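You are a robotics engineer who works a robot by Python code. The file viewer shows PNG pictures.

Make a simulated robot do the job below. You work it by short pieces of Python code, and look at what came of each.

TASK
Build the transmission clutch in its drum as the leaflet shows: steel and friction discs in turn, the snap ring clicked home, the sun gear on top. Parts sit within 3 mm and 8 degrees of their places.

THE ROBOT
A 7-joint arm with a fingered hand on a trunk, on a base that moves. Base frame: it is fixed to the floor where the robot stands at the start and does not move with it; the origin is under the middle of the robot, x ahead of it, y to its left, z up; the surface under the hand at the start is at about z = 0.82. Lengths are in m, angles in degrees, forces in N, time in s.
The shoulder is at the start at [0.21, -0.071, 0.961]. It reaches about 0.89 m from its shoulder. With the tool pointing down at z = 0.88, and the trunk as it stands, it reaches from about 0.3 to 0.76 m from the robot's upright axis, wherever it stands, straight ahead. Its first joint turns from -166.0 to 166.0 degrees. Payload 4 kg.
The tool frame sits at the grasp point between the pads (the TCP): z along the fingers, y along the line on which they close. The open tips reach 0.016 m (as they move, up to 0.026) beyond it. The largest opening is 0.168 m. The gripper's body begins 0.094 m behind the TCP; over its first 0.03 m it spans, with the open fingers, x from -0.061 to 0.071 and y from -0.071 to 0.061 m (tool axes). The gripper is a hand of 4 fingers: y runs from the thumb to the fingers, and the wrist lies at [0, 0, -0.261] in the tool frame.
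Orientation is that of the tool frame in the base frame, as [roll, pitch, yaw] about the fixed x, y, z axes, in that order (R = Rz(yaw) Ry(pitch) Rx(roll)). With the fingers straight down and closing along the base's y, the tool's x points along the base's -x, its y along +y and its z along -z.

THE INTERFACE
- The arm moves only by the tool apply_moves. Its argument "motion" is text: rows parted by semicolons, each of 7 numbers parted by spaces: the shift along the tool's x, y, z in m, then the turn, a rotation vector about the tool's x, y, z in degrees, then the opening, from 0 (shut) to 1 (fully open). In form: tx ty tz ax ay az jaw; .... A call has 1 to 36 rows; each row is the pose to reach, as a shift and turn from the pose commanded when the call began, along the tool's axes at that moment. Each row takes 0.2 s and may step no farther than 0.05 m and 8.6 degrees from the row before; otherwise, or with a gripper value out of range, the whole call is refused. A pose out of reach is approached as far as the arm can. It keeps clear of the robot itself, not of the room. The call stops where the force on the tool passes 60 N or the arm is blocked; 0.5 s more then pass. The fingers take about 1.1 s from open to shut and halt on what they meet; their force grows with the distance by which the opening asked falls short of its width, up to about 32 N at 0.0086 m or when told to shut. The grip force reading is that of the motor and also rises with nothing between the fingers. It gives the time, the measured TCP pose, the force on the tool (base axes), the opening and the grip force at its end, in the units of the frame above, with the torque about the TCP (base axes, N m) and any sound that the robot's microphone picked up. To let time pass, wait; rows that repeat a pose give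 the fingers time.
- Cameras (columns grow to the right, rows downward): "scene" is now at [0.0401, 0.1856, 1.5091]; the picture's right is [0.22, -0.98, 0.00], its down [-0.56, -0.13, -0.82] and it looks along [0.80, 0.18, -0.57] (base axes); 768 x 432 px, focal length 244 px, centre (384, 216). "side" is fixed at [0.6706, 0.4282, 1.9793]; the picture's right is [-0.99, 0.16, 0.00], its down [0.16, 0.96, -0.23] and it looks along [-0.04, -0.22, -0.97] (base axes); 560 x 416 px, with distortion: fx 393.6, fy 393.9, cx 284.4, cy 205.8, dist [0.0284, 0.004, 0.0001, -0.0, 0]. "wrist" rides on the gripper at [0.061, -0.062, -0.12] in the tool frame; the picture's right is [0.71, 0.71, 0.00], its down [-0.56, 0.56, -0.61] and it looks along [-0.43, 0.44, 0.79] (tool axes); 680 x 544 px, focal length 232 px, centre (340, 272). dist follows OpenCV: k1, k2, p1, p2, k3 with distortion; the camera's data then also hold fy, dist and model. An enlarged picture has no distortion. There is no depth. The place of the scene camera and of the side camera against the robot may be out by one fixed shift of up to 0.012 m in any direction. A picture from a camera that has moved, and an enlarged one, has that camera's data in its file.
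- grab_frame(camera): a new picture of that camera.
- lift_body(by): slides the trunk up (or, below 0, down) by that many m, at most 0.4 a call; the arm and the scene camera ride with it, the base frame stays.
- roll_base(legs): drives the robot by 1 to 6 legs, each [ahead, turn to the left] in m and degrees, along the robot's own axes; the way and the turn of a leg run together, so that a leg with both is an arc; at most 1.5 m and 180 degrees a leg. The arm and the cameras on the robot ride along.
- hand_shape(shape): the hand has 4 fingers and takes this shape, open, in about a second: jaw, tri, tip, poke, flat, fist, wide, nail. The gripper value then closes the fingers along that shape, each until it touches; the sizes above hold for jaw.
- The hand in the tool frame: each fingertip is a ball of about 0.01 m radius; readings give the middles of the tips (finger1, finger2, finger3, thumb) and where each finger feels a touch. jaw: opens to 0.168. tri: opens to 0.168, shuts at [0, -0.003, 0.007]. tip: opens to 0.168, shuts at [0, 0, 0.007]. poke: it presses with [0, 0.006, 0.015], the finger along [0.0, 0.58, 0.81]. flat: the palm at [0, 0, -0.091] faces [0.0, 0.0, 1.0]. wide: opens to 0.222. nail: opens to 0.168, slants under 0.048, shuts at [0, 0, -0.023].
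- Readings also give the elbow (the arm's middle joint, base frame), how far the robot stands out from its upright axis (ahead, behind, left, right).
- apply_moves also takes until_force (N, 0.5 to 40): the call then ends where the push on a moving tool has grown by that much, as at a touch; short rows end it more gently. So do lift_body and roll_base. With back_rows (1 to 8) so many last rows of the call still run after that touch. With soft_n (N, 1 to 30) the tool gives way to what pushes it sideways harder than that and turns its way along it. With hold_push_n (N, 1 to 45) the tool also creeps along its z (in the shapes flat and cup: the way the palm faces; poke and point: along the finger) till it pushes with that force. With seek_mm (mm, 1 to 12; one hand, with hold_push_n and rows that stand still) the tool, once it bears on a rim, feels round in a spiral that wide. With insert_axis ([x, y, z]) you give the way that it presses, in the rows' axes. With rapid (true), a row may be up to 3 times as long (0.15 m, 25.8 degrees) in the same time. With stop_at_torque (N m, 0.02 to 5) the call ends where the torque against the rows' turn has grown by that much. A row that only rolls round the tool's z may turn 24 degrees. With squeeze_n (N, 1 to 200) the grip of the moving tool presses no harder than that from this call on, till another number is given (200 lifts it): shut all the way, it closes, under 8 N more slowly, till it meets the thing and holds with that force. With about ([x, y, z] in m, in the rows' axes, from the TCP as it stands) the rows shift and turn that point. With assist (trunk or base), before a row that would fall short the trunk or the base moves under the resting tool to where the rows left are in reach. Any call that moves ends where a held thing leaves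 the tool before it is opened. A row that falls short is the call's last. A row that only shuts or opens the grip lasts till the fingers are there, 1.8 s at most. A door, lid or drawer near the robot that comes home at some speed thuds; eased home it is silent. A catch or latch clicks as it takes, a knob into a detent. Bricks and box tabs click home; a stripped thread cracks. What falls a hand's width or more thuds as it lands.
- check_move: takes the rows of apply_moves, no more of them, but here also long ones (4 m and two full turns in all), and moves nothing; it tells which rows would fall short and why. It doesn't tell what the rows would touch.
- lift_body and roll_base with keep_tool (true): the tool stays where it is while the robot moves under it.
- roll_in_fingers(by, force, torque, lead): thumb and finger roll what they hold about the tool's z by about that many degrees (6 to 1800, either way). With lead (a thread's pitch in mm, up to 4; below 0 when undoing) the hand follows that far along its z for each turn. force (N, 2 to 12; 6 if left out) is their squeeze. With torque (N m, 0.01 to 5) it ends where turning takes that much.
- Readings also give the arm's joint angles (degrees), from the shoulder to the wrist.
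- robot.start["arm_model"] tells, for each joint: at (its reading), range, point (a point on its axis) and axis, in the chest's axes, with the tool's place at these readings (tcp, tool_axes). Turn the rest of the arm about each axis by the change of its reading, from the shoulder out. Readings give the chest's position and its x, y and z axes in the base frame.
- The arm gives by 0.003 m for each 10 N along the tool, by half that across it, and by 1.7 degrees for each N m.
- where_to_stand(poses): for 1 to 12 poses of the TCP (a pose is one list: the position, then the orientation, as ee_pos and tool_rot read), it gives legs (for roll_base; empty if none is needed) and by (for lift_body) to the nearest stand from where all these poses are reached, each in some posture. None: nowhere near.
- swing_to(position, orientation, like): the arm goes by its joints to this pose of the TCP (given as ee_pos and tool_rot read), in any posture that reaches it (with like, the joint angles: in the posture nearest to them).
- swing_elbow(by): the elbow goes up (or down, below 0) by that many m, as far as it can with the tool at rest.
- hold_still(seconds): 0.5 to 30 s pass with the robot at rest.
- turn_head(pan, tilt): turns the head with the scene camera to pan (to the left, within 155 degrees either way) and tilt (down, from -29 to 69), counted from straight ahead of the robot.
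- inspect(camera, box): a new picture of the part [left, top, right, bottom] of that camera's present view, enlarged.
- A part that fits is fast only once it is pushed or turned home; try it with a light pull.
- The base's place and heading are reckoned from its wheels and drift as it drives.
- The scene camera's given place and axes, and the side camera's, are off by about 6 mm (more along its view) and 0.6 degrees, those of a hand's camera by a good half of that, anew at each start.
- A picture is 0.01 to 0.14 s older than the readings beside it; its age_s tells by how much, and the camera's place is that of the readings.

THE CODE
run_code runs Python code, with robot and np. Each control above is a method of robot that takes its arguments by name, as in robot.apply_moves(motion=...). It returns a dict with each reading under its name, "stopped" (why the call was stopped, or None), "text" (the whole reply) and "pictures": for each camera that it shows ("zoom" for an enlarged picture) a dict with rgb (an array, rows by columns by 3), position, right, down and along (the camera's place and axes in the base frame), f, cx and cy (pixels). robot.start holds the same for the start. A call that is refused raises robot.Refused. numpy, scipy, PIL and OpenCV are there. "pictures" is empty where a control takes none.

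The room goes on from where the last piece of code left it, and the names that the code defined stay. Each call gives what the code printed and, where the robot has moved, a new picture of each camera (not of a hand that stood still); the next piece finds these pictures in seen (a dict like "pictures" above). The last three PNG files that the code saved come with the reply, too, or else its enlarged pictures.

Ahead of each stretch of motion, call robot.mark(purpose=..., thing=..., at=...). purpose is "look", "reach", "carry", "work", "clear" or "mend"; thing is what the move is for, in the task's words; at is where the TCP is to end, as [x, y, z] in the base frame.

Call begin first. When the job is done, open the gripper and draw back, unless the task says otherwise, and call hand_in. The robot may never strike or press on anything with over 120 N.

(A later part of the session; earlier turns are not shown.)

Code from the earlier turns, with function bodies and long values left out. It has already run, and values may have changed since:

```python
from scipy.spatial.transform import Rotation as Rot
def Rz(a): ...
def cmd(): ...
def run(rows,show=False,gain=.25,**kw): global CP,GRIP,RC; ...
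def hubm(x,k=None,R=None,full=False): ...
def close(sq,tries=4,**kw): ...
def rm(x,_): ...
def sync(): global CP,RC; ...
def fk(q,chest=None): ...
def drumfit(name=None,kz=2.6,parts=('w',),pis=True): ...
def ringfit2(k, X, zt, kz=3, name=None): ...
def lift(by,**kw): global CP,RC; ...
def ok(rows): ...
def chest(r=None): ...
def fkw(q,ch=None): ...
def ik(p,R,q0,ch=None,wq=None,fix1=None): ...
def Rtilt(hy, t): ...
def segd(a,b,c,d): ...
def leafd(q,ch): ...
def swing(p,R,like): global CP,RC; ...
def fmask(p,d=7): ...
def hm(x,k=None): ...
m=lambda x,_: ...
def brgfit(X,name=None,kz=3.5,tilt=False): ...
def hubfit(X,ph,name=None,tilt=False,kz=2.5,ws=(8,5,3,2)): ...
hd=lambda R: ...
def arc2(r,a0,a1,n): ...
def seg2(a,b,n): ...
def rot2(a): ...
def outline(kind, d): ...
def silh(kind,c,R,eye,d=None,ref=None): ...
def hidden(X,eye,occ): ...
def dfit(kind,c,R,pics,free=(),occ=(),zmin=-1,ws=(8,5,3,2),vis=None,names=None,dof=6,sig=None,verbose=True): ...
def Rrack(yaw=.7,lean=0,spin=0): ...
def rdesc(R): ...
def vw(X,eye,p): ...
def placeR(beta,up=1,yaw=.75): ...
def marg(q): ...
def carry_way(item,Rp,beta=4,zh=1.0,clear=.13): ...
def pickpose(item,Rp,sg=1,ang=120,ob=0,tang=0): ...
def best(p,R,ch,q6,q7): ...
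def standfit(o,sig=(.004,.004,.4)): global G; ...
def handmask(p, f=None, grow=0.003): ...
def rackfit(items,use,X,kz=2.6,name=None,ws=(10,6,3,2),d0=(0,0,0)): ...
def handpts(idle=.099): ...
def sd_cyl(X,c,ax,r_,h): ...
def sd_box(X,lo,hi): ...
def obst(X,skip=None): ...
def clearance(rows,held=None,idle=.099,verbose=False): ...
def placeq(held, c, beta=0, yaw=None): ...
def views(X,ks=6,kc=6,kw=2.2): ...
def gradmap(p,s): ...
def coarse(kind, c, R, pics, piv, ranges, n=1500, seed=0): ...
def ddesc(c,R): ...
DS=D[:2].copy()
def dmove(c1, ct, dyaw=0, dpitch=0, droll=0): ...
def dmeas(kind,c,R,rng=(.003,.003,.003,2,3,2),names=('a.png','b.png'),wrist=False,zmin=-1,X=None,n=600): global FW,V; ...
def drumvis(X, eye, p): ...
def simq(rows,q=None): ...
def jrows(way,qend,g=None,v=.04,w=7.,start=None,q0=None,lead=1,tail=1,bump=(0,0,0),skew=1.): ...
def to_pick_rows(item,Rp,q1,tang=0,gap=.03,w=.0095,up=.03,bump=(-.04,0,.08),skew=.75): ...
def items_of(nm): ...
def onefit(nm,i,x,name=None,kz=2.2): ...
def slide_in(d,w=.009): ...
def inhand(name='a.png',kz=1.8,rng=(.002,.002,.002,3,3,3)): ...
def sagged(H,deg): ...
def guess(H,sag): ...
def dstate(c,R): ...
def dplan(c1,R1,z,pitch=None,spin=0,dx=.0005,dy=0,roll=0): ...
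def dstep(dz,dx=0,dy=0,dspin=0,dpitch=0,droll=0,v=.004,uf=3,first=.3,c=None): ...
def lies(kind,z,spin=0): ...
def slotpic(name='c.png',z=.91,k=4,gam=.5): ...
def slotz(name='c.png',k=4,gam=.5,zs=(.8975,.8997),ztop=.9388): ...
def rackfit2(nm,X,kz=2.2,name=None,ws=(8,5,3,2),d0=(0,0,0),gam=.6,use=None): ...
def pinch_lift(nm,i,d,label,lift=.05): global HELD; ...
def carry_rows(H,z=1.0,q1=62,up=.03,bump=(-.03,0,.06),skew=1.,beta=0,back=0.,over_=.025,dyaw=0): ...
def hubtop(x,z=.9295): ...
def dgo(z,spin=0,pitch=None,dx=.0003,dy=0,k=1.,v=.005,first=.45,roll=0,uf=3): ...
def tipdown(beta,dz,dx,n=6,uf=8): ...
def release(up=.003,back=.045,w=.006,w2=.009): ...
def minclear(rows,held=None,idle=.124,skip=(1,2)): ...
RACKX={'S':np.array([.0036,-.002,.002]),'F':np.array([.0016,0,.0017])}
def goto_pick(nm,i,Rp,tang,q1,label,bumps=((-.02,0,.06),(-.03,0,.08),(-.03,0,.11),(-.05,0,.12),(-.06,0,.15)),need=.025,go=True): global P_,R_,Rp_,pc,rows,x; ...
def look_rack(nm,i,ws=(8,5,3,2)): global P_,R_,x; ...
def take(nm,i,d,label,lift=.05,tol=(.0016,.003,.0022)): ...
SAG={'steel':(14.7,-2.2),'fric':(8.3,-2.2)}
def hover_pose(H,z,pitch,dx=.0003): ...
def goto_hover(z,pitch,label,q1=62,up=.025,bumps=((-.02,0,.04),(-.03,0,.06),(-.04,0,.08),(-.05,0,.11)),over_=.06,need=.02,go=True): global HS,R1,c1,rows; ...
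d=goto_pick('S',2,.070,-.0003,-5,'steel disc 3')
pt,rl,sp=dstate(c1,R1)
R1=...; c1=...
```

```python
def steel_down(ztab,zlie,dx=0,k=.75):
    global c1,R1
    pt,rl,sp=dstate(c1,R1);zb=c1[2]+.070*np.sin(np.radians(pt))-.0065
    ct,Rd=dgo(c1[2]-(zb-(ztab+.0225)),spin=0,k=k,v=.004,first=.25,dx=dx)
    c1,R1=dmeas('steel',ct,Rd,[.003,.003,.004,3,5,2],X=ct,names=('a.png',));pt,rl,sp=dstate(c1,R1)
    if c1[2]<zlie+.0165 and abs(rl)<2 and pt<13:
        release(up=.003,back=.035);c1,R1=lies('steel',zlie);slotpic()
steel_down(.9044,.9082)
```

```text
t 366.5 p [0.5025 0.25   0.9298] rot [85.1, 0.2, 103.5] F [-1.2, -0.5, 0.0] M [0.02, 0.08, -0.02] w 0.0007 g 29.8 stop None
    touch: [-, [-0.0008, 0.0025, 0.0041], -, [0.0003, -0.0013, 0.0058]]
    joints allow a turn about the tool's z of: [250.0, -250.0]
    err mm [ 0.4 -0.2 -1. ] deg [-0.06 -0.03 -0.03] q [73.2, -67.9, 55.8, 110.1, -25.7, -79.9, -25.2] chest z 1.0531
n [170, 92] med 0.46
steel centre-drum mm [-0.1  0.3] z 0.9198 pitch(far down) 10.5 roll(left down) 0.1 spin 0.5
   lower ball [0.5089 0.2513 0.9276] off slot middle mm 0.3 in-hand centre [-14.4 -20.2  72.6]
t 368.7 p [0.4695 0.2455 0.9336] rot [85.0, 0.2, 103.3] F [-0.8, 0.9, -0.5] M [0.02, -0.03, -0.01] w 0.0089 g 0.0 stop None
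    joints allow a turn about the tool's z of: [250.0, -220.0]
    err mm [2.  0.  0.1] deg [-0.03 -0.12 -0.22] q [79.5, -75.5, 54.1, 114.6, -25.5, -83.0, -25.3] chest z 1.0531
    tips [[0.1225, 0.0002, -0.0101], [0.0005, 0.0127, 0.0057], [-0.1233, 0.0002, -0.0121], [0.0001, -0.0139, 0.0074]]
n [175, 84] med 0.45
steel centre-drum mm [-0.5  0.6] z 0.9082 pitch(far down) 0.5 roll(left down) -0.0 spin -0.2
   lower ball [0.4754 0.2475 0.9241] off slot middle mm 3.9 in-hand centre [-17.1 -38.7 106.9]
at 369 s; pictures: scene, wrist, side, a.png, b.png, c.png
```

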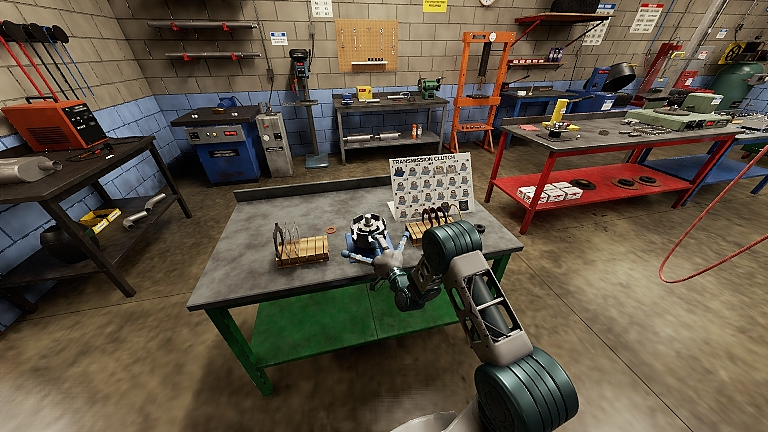

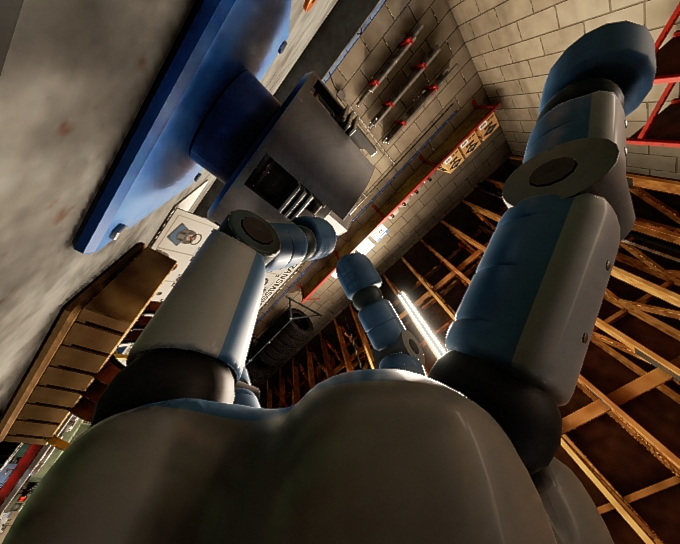

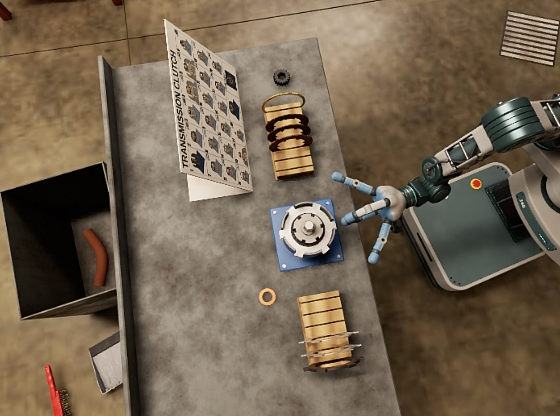

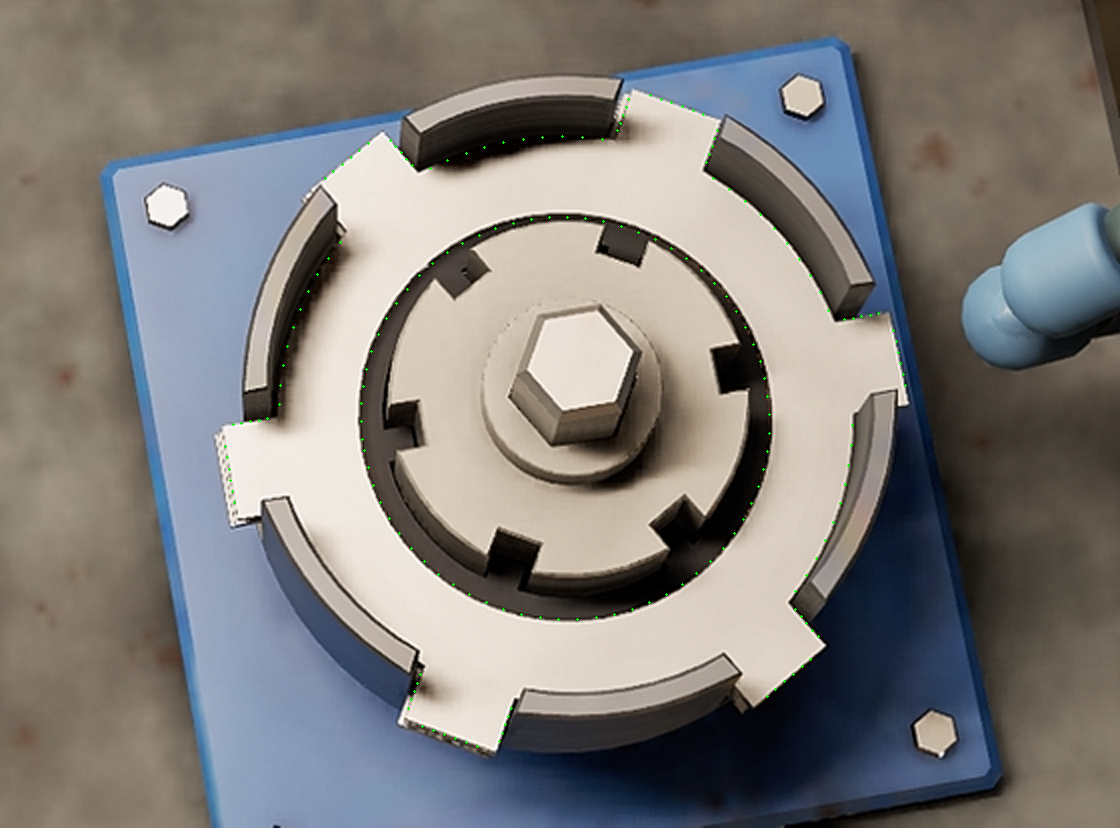

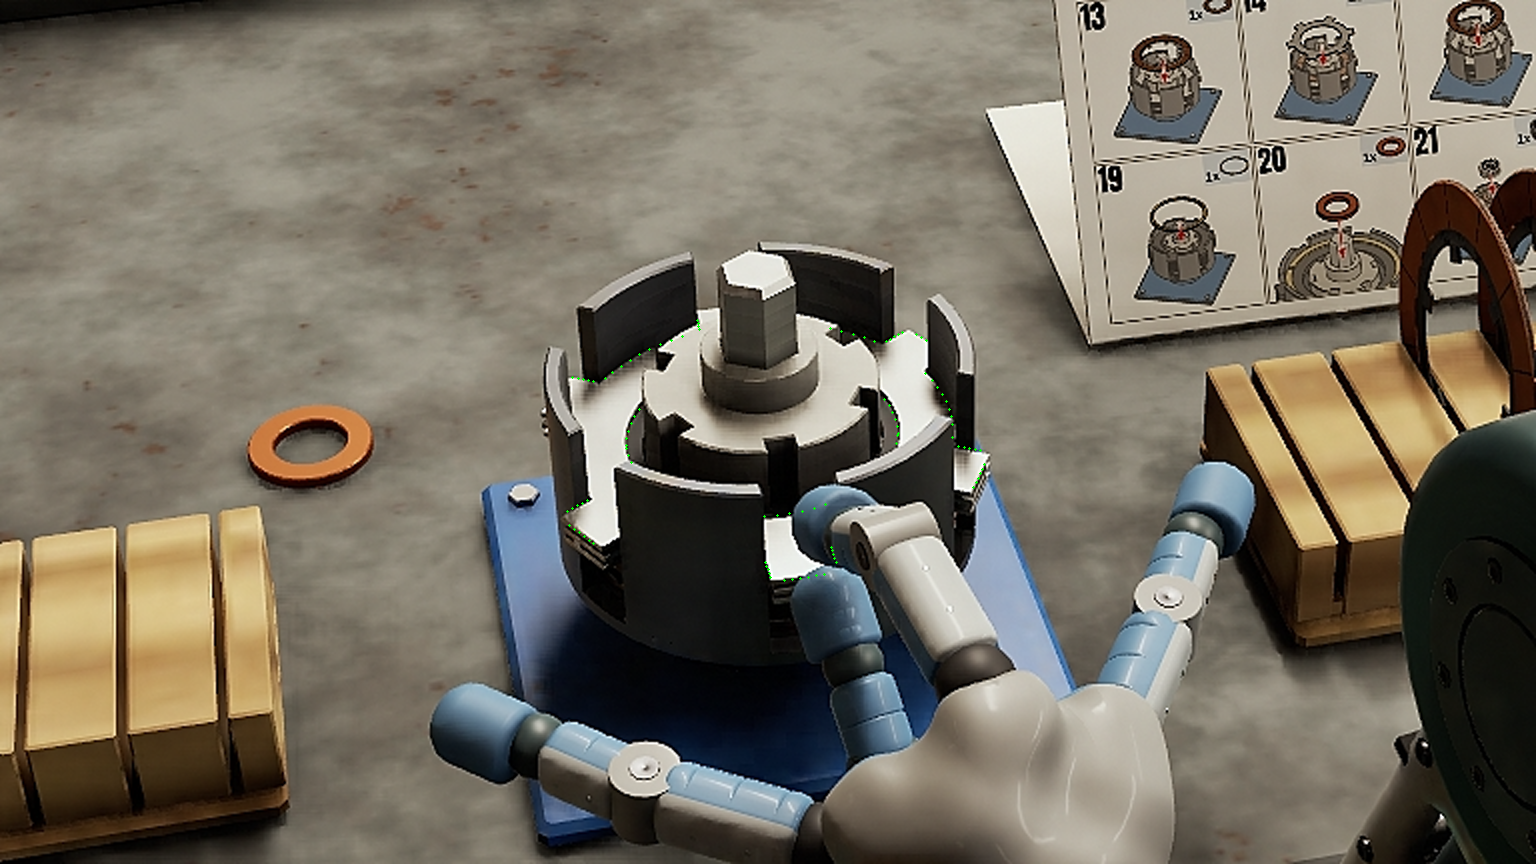

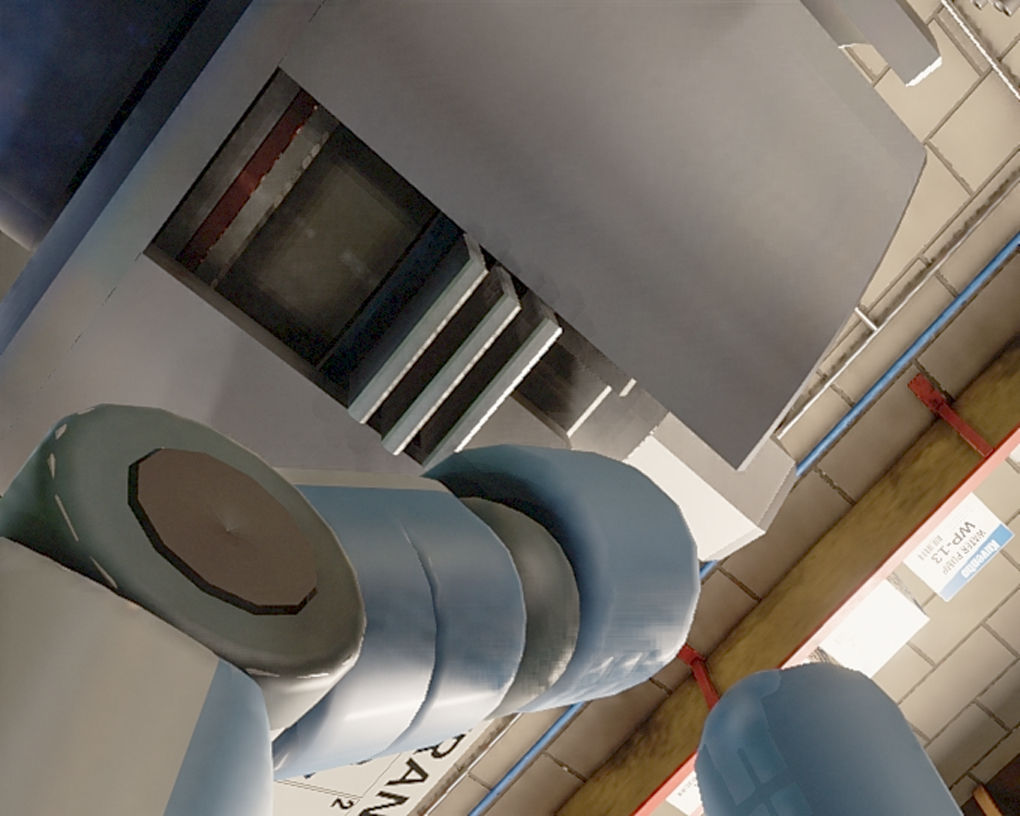

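```python
SAG['fric']=(8.8,-2.2);SAG['steel']=(15,-2.2);RACKX['F']=np.array([.0017,.0007,.002]);RACKX['S']=np.array([.003,-.0024,.003])
d=goto_pick('F',2,.0595,-.002,52,'friction disc 3')
r=None
if d is not None and abs(d[0])<.006 and abs(d[1])<.005 and abs(d[2]-.03)<.006:
    r=take('F',2,d,'friction disc 3',.05,tol=(.002,.003,.003))
    if r: goto_hover(.968,12,'friction disc 3',go=False,up=.02)
```

```text
bump (-0.02, 0, 0.06) min clearance 0.031 20
sim end [ 55. -17.  30.  84. -18.  27.  79.] err 0.0000 min margin 22 max step 8.0
t 373.2 p [ 0.5328 -0.0067  0.977 ] rot [-179.8, -39.8, 1.6] F [0.1, -0.4, -0.3] M [-0.01, -0.03, 0.0] w 0.0108 g 0.1 stop None
    joints allow a turn about the tool's z of: [90.0, -250.0]
    err mm [ 0.9  0.9 -0.4] deg [0.15 0.2  0.01] q [50.0, -10.3, 29.5, 85.4, -19.3, 27.1, 77.8] chest z 1.0531
n [234] med 0.37
rack shift mm [1.3 0.2 2.8] tcp(cam) [ 0.532  -0.0081  0.9768]
target in tool mm [ 0.6  0.1 28.7]
t 375.0 p [ 0.5526 -0.0071  0.9539] rot [-179.9, -39.8, 1.6] F [-0.4, 0.5, -0.1] M [0.0, 0.02, -0.03] w 0.0108 g 0.0 stop None
    joints allow a turn about the tool's z of: [90.0, -250.0]
    err mm [ 1.2 -0.  -0.9] deg [-0.05  0.01 -0.09] q [48.6, -9.8, 34.7, 81.6, -18.5, 25.6, 77.6] chest z 1.0531
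    tips [[0.1233, 0.0003, -0.0131], [-0.0003, 0.0135, 0.0054], [-0.1233, 0.0002, -0.0121], [0.0003, -0.0139, 0.0064]]
n [209] med 0.52
rack shift mm [1.9 1.6 1.5] tcp(cam) [ 0.5523 -0.0068  0.9536]
target in tool mm [-0.6 -0.5 -0.7]
t 376.3 p [ 0.5524 -0.0072  0.9535] rot [-179.9, -39.8, 1.6] F [0.6, -1.1, 0.4] M [0.01, 0.02, -0.01] w 0.0018 g 30.3 stop None
    mean force: [-0.04, -0.06, 0.16]
    touch: [-, [-0.0007, 0.0019, 0.0044], -, [-0.0004, -0.001, 0.0048]]
    joints allow a turn about the tool's z of: [90.0, -250.0]
    err mm [ 0.7 -0.1 -1.1] deg [-0.04  0.01 -0.07] q [48.6, -9.8, 34.7, 81.6, -18.4, 25.6, 77.6] chest z 1.0531
    tips [[0.1131, -0.0009, -0.0043], [-0.0002, 0.0082, 0.0048], [-0.1132, 0.0005, -0.0031], [0.0002, -0.0069, 0.0042]]
held centre [-12.3  -0.   64.3]
t 377.9 p [ 0.5498 -0.0088  1.0043] rot [-179.9, -39.8, 1.6] F [-0.2, 0.4, -0.8] M [0.0, 0.04, 0.05] w 0.0018 g 30.1 stop None
    touch: [-, [0.0005, 0.0015, 0.005], -, [0.0008, -0.0014, 0.005]]
    joints allow a turn about the tool's z of: [90.0, -250.0]
    err mm [-2.1 -1.6 -0. ] deg [-0.03  0.01 -0.05] q [48.1, -8.7, 31.4, 76.6, -20.4, 33.6, 80.6] chest z 1.0531
    tips [[0.0962, 0.0, 0.0048], [-0.0002, 0.0082, 0.0048], [-0.1011, -0.0001, 0.0043], [0.0002, -0.0069, 0.0042]]
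bump (-0.02, 0, 0.04) min clearance 0.04 22
sim end [ 58. -50.  36. 124. -18. -66. -16.] err 0.0000 min margin 19 max step 6.0
at 378 s; pictures: scene, wrist, side, a.png
```

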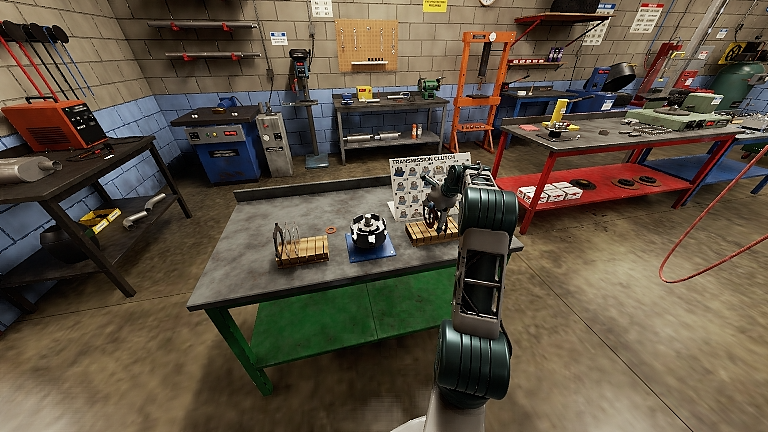

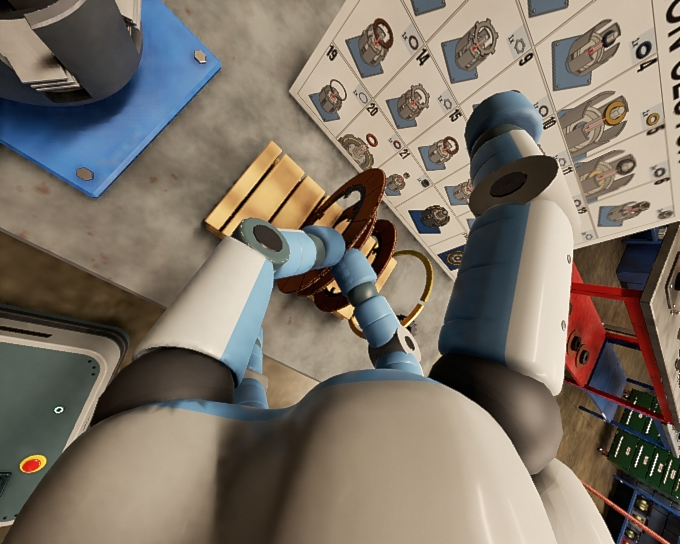

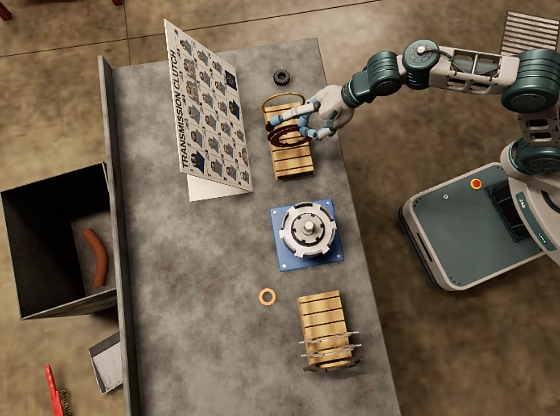

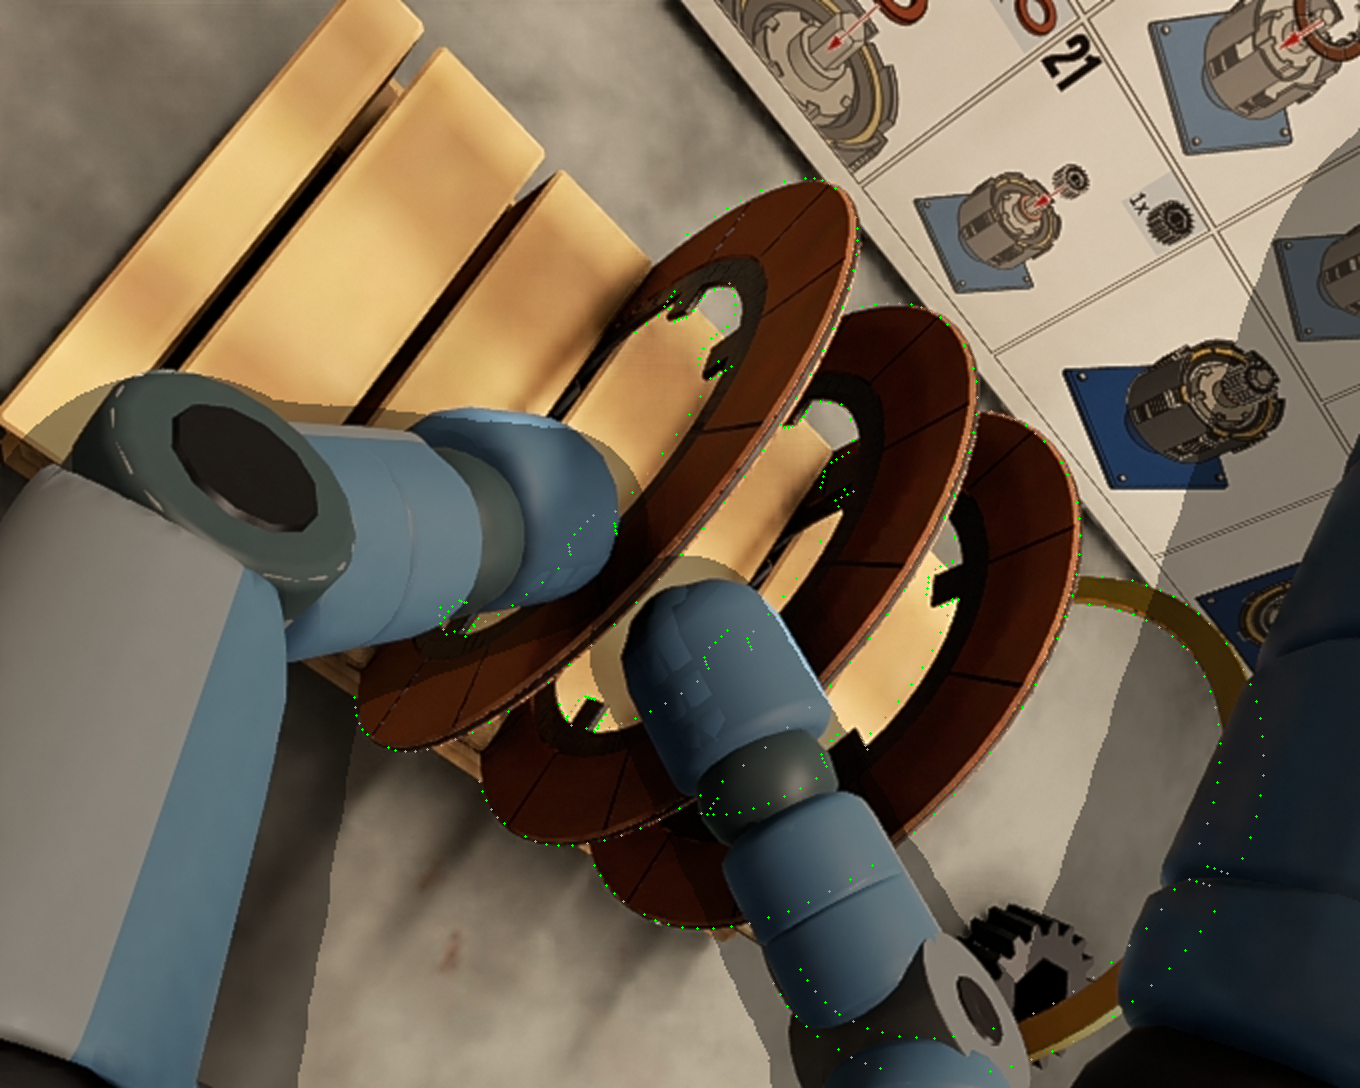

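```python
hover_pose.__defaults__=(-.0003,)
goto_hover(.966,12,'friction disc 3',up=.02,need=.028)
pt,rl,sp=dstate(c1,R1)
if abs(c1[:2]-DS).max()<.007 and abs(sp)<4 and 8<pt<16 and c1[2]>.956:
    ct,Rd=dgo(.9325+.0417*np.sin(np.radians(pt)),spin=0,k=.8,v=.004,first=.4,dx=.0012,uf=2.5)
    c1,R1=dmeas('fric',ct,Rd,[.003,.003,.004,3,5,2],X=ct)
```

```text
bump (-0.02, 0, 0.04) min clearance 0.04 22
sim end [ 58. -50.  36. 124. -18. -66. -16.] err 0.0000 min margin 20 max step 6.0
t 382.7 p [0.5142 0.2529 0.9773] rot [92.9, -1.0, 103.9] F [-0.5, -1.1, -0.5] M [-0.02, 0.06, 0.03] w 0.0017 g 29.7 stop None
    touch: [-, [0.0, 0.0023, 0.0047], -, [0.0002, -0.0006, 0.0061]]
    joints allow a turn about the tool's z of: [250.0, -170.0]
    err mm [-1.1  0.3  1.2] deg [ 0.33 -0.15  0.1 ] q [57.7, -50.1, 35.9, 124.3, -17.9, -66.2, -15.8] chest z 1.0529
n [208, 129] med 0.29
fric centre-drum mm [-0.8  2. ] z 0.9678 pitch(far down) 10.9 roll(left down) 0.2 spin 0.3
   lower ball [0.518  0.2544 0.9746] off slot middle mm 1.3 in-hand centre [-13.5  -9.8  62.9]
t 384.5 p [0.5172 0.2533 0.9492] rot [92.9, -1.0, 103.9] F [-0.6, -0.2, -0.9] M [-0.02, 0.1, 0.02] w 0.0021 g 29.9 stop None
    touch: [-, [-0.0008, 0.0024, 0.0052], -, [0.0003, -0.0014, 0.0063]]
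    joints allow a turn about the tool's z of: [250.0, -170.0]
    err mm [0.7 2.  0.2] deg [ 0.24 -0.11  0.28] q [60.6, -53.2, 42.6, 120.3, -19.8, -68.8, -17.9] chest z 1.0529
n [209, 128] med 0.31
fric centre-drum mm [1.2 0.3] z 0.9398 pitch(far down) 12.1 roll(left down) -0.3 spin 0.2
   lower ball [0.5201 0.2525 0.9435] off slot middle mm -1.1 in-hand centre [-14.1  -7.8  62.9]
at 385 s; pictures: scene, wrist, side, a.png, b.png
```

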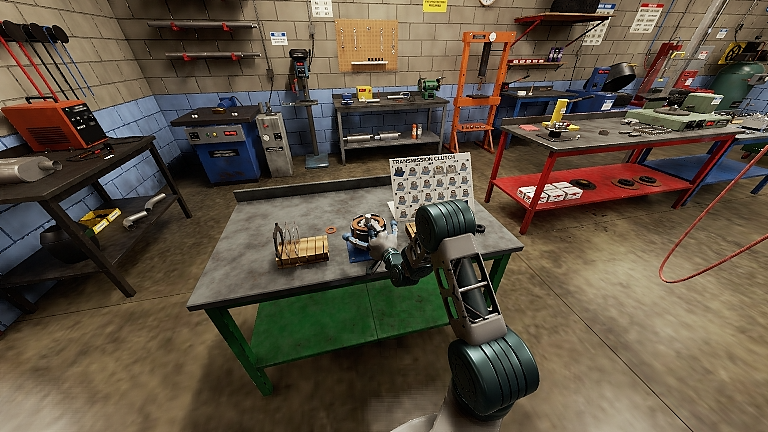

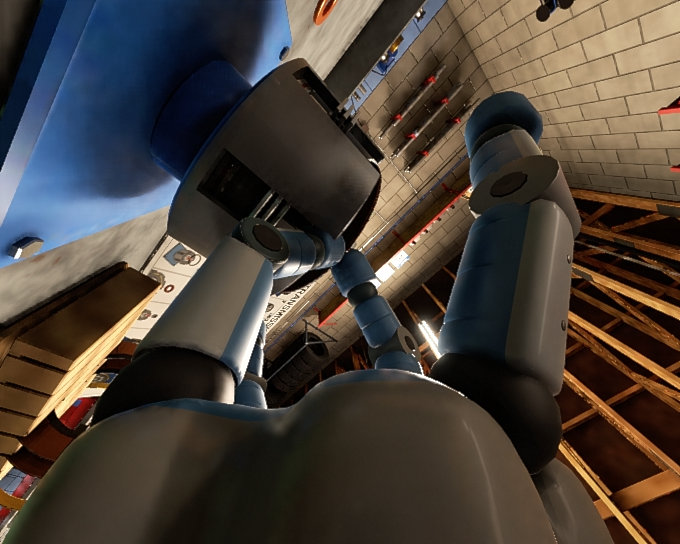

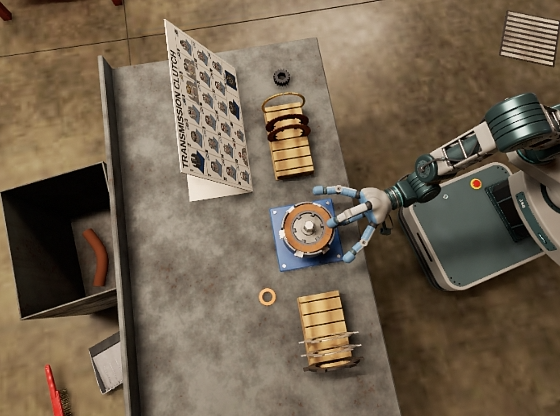

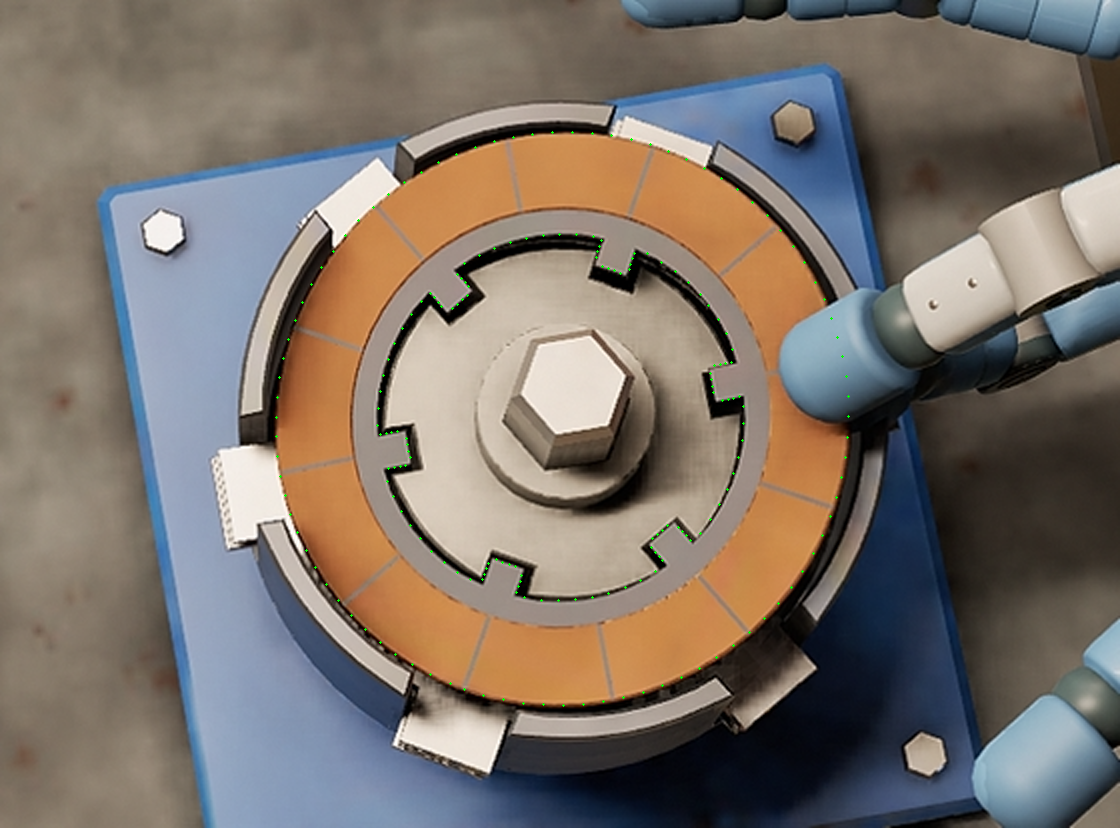

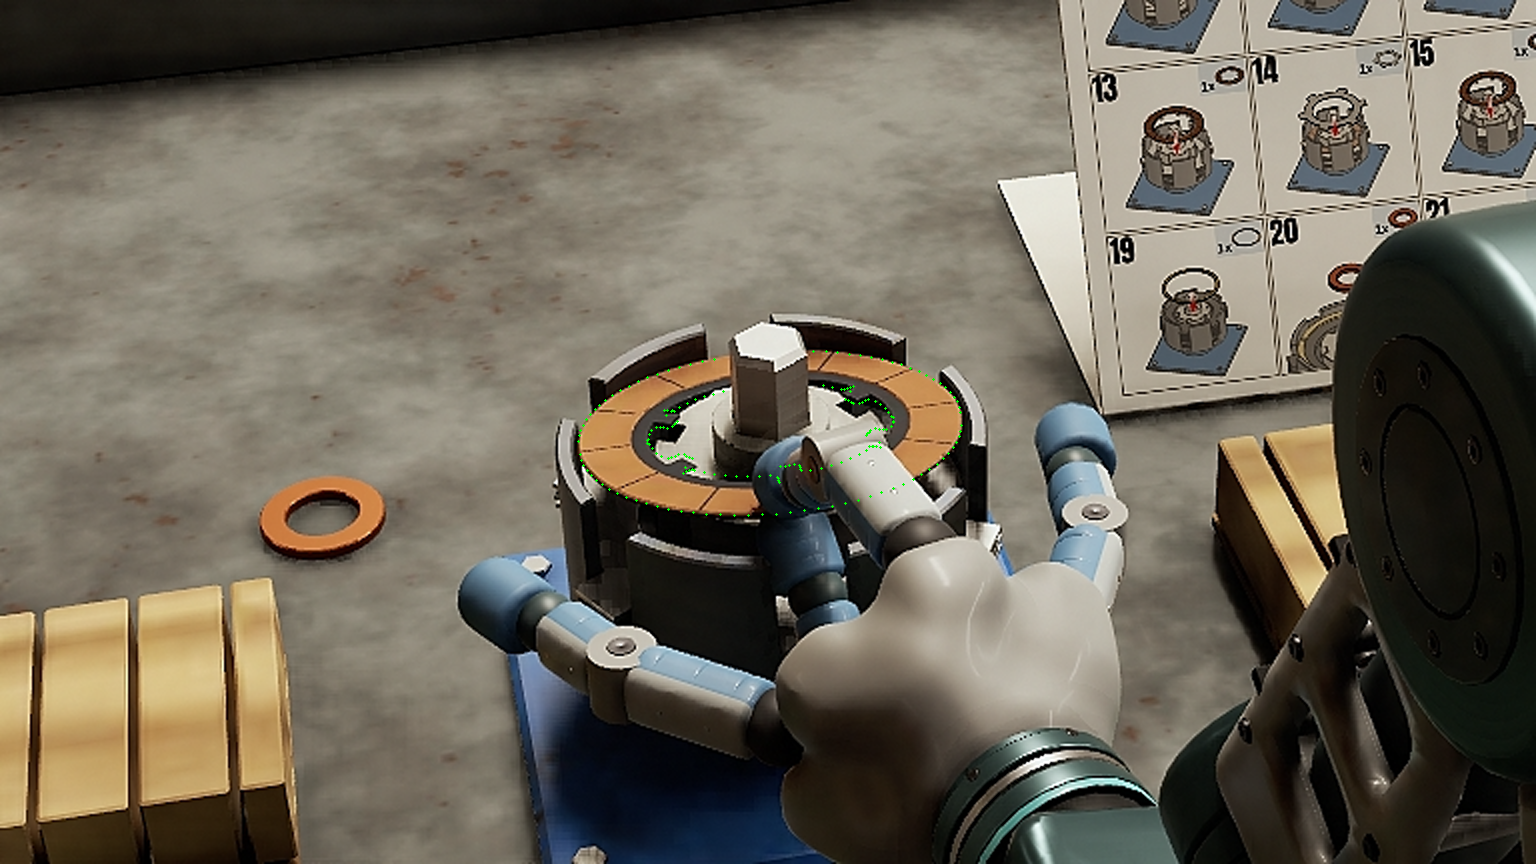

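```python
def tipdown(beta,dz,dx,n=7,uf=8,pre=0):
    p0,R0=cmd();piv=p0+R0@np.array([0,0,.0055]);ax=Rz(6)@np.array([0,1.,0]);rows=[(p0+[0,0,pre*s],R0,0.) for s in (.45,.85)] if pre else []
    for i in range(1,n+1):
        s=i/n;Q=Rot.from_rotvec(ax*np.radians(beta*s)).as_matrix();rows.append((piv+[dx*min(1,1.6*s),0,pre+dz*s**1.2]+Q@(p0-piv),Q@R0,0.))
    simq(rows)
    if ok(rows): return run(rows,until_force=uf,show=True)
r=tipdown(15,-.0115,-.0017,pre=-.005)
ct=np.r_[DS,.9235];c1,R1=dmeas('fric',ct,R1,[.002,.002,.004,2,4,2],X=ct)
```

```text
sim end [ 51. -43.  31. 125. -12. -47.  -9.] err 0.0000 min margin 22 max step 4.0
t 386.7 p [0.517  0.2513 0.9347] rot [107.0, -2.4, 103.4] F [1.3, 1.2, 1.0] M [-0.01, -0.11, 0.03] w 0.0023 g 30.2 stop None
    touch: [-, [-0.0001, 0.0013, 0.0063], -, [0.0, -0.0006, 0.0044]]
    joints allow a turn about the tool's z of: [220.0, -170.0]
    err mm [ 1.7 -0.5  0.8] deg [ 0.03 -0.94  0.12] q [51.1, -41.8, 30.9, 125.9, -13.1, -48.7, -10.2] chest z 1.053
    tips [[0.0962, 0.0, 0.0048], [0.0002, 0.0067, 0.0055], [-0.097, 0.0005, 0.0042], [-0.0001, -0.0072, 0.0048]]
n [151, 56] med 0.4
fric centre-drum mm [ 0.5 -0.2] z 0.9248 pitch(far down) 12.0 roll(left down) 0.7 spin 1.5
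   lower ball [0.518  0.2522 0.9313] off slot middle mm -0.9 in-hand centre [-14.1   4.6  63.4]
at 387 s; pictures: scene, wrist, side, a.png, b.png
```

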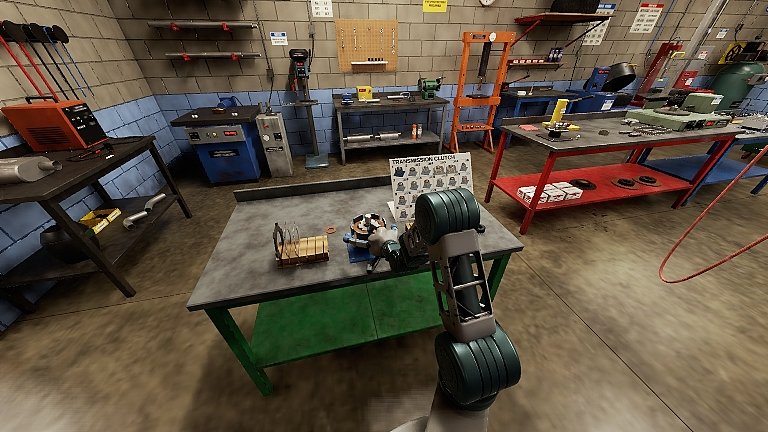

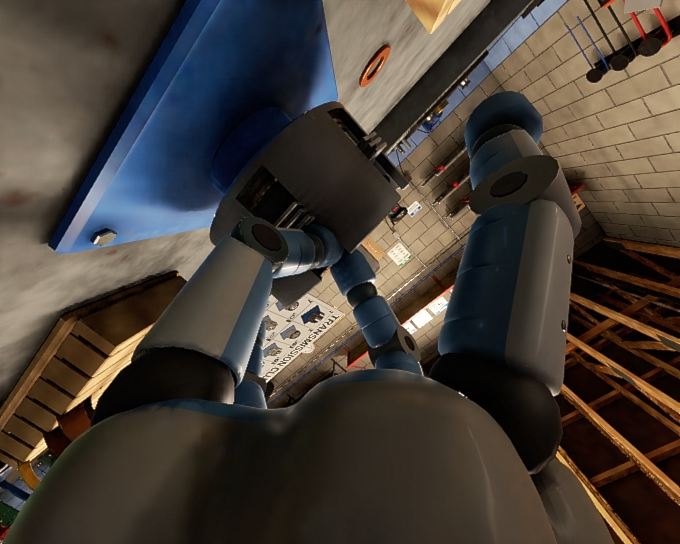

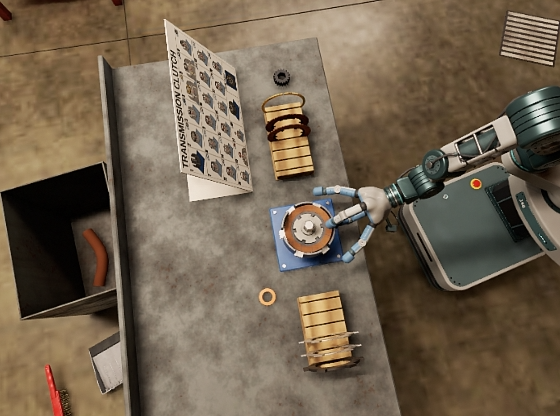

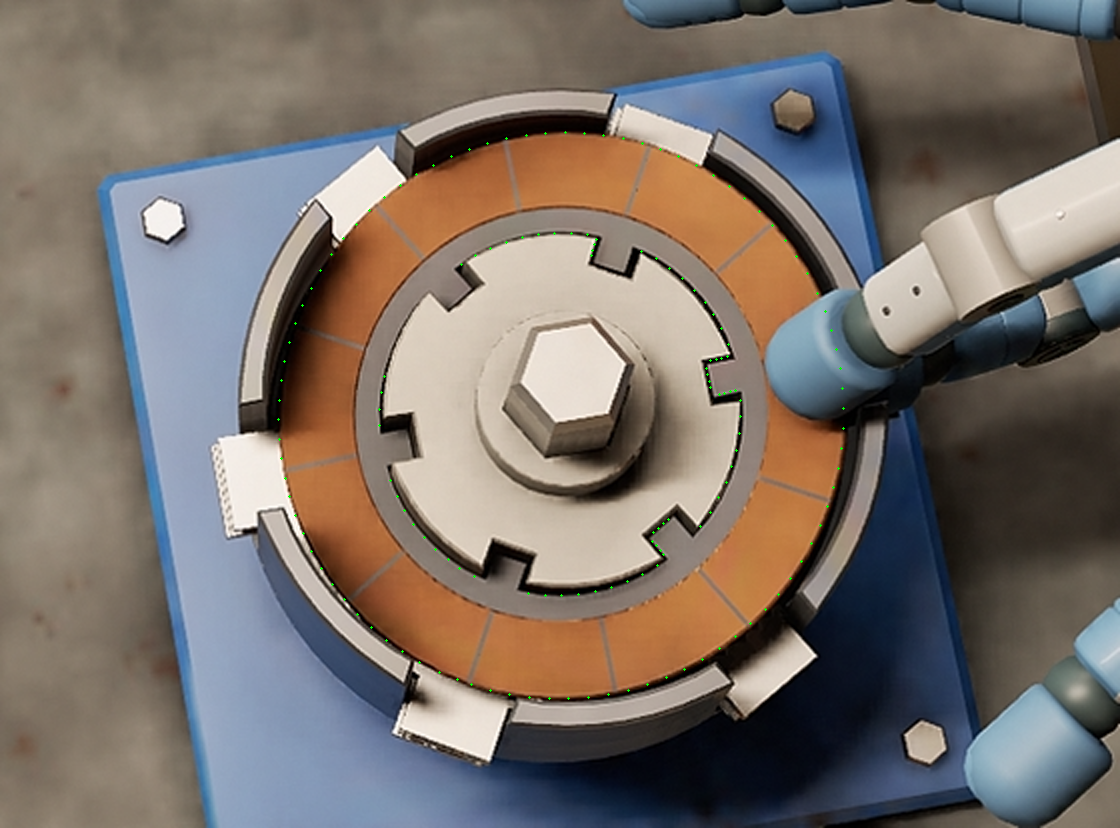

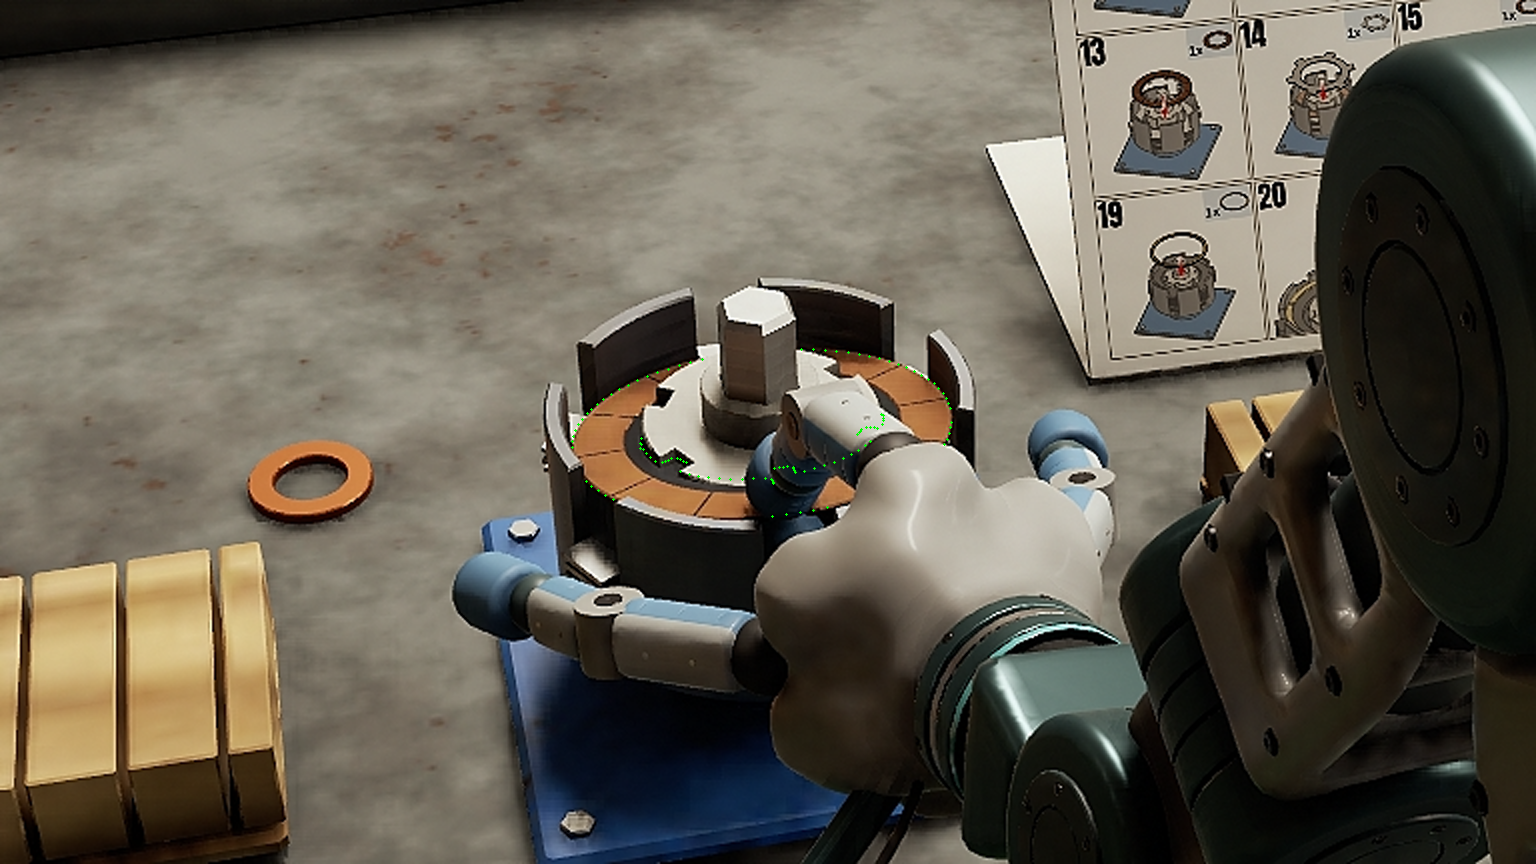

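```python
r=release(up=.001)
c1,R1=lies('fric',.9105);slotpic()
```

```text
t 388.8 p [0.4709 0.2465 0.9366] rot [107.6, -2.5, 103.4] F [1.1, 0.1, -0.8] M [0.0, 0.0, 0.01] w 0.0095 g 0.1 stop None
    joints allow a turn about the tool's z of: [230.0, -170.0]
    err mm [-0.3  1.3  1.5] deg [-0.01 -0.1   0.12] q [53.4, -44.6, 25.6, 135.8, -13.5, -52.8, -10.9] chest z 1.0529
    tips [[0.1227, 0.0003, -0.0119], [-0.0002, 0.0134, 0.0064], [-0.1233, 0.0002, -0.0122], [0.0, -0.0139, 0.0057]]
n [85, 47] med 0.36
fric centre-drum mm [-0.3  0.4] z 0.9103 pitch(far down) 0.8 roll(left down) 0.2 spin 0.8
   lower ball [0.4712 0.246  0.9245] off slot middle mm 3.9 in-hand centre [-17.6   5.2 110.8]
at 389 s; pictures: scene, wrist, side, a.png, b.png, c.png
```

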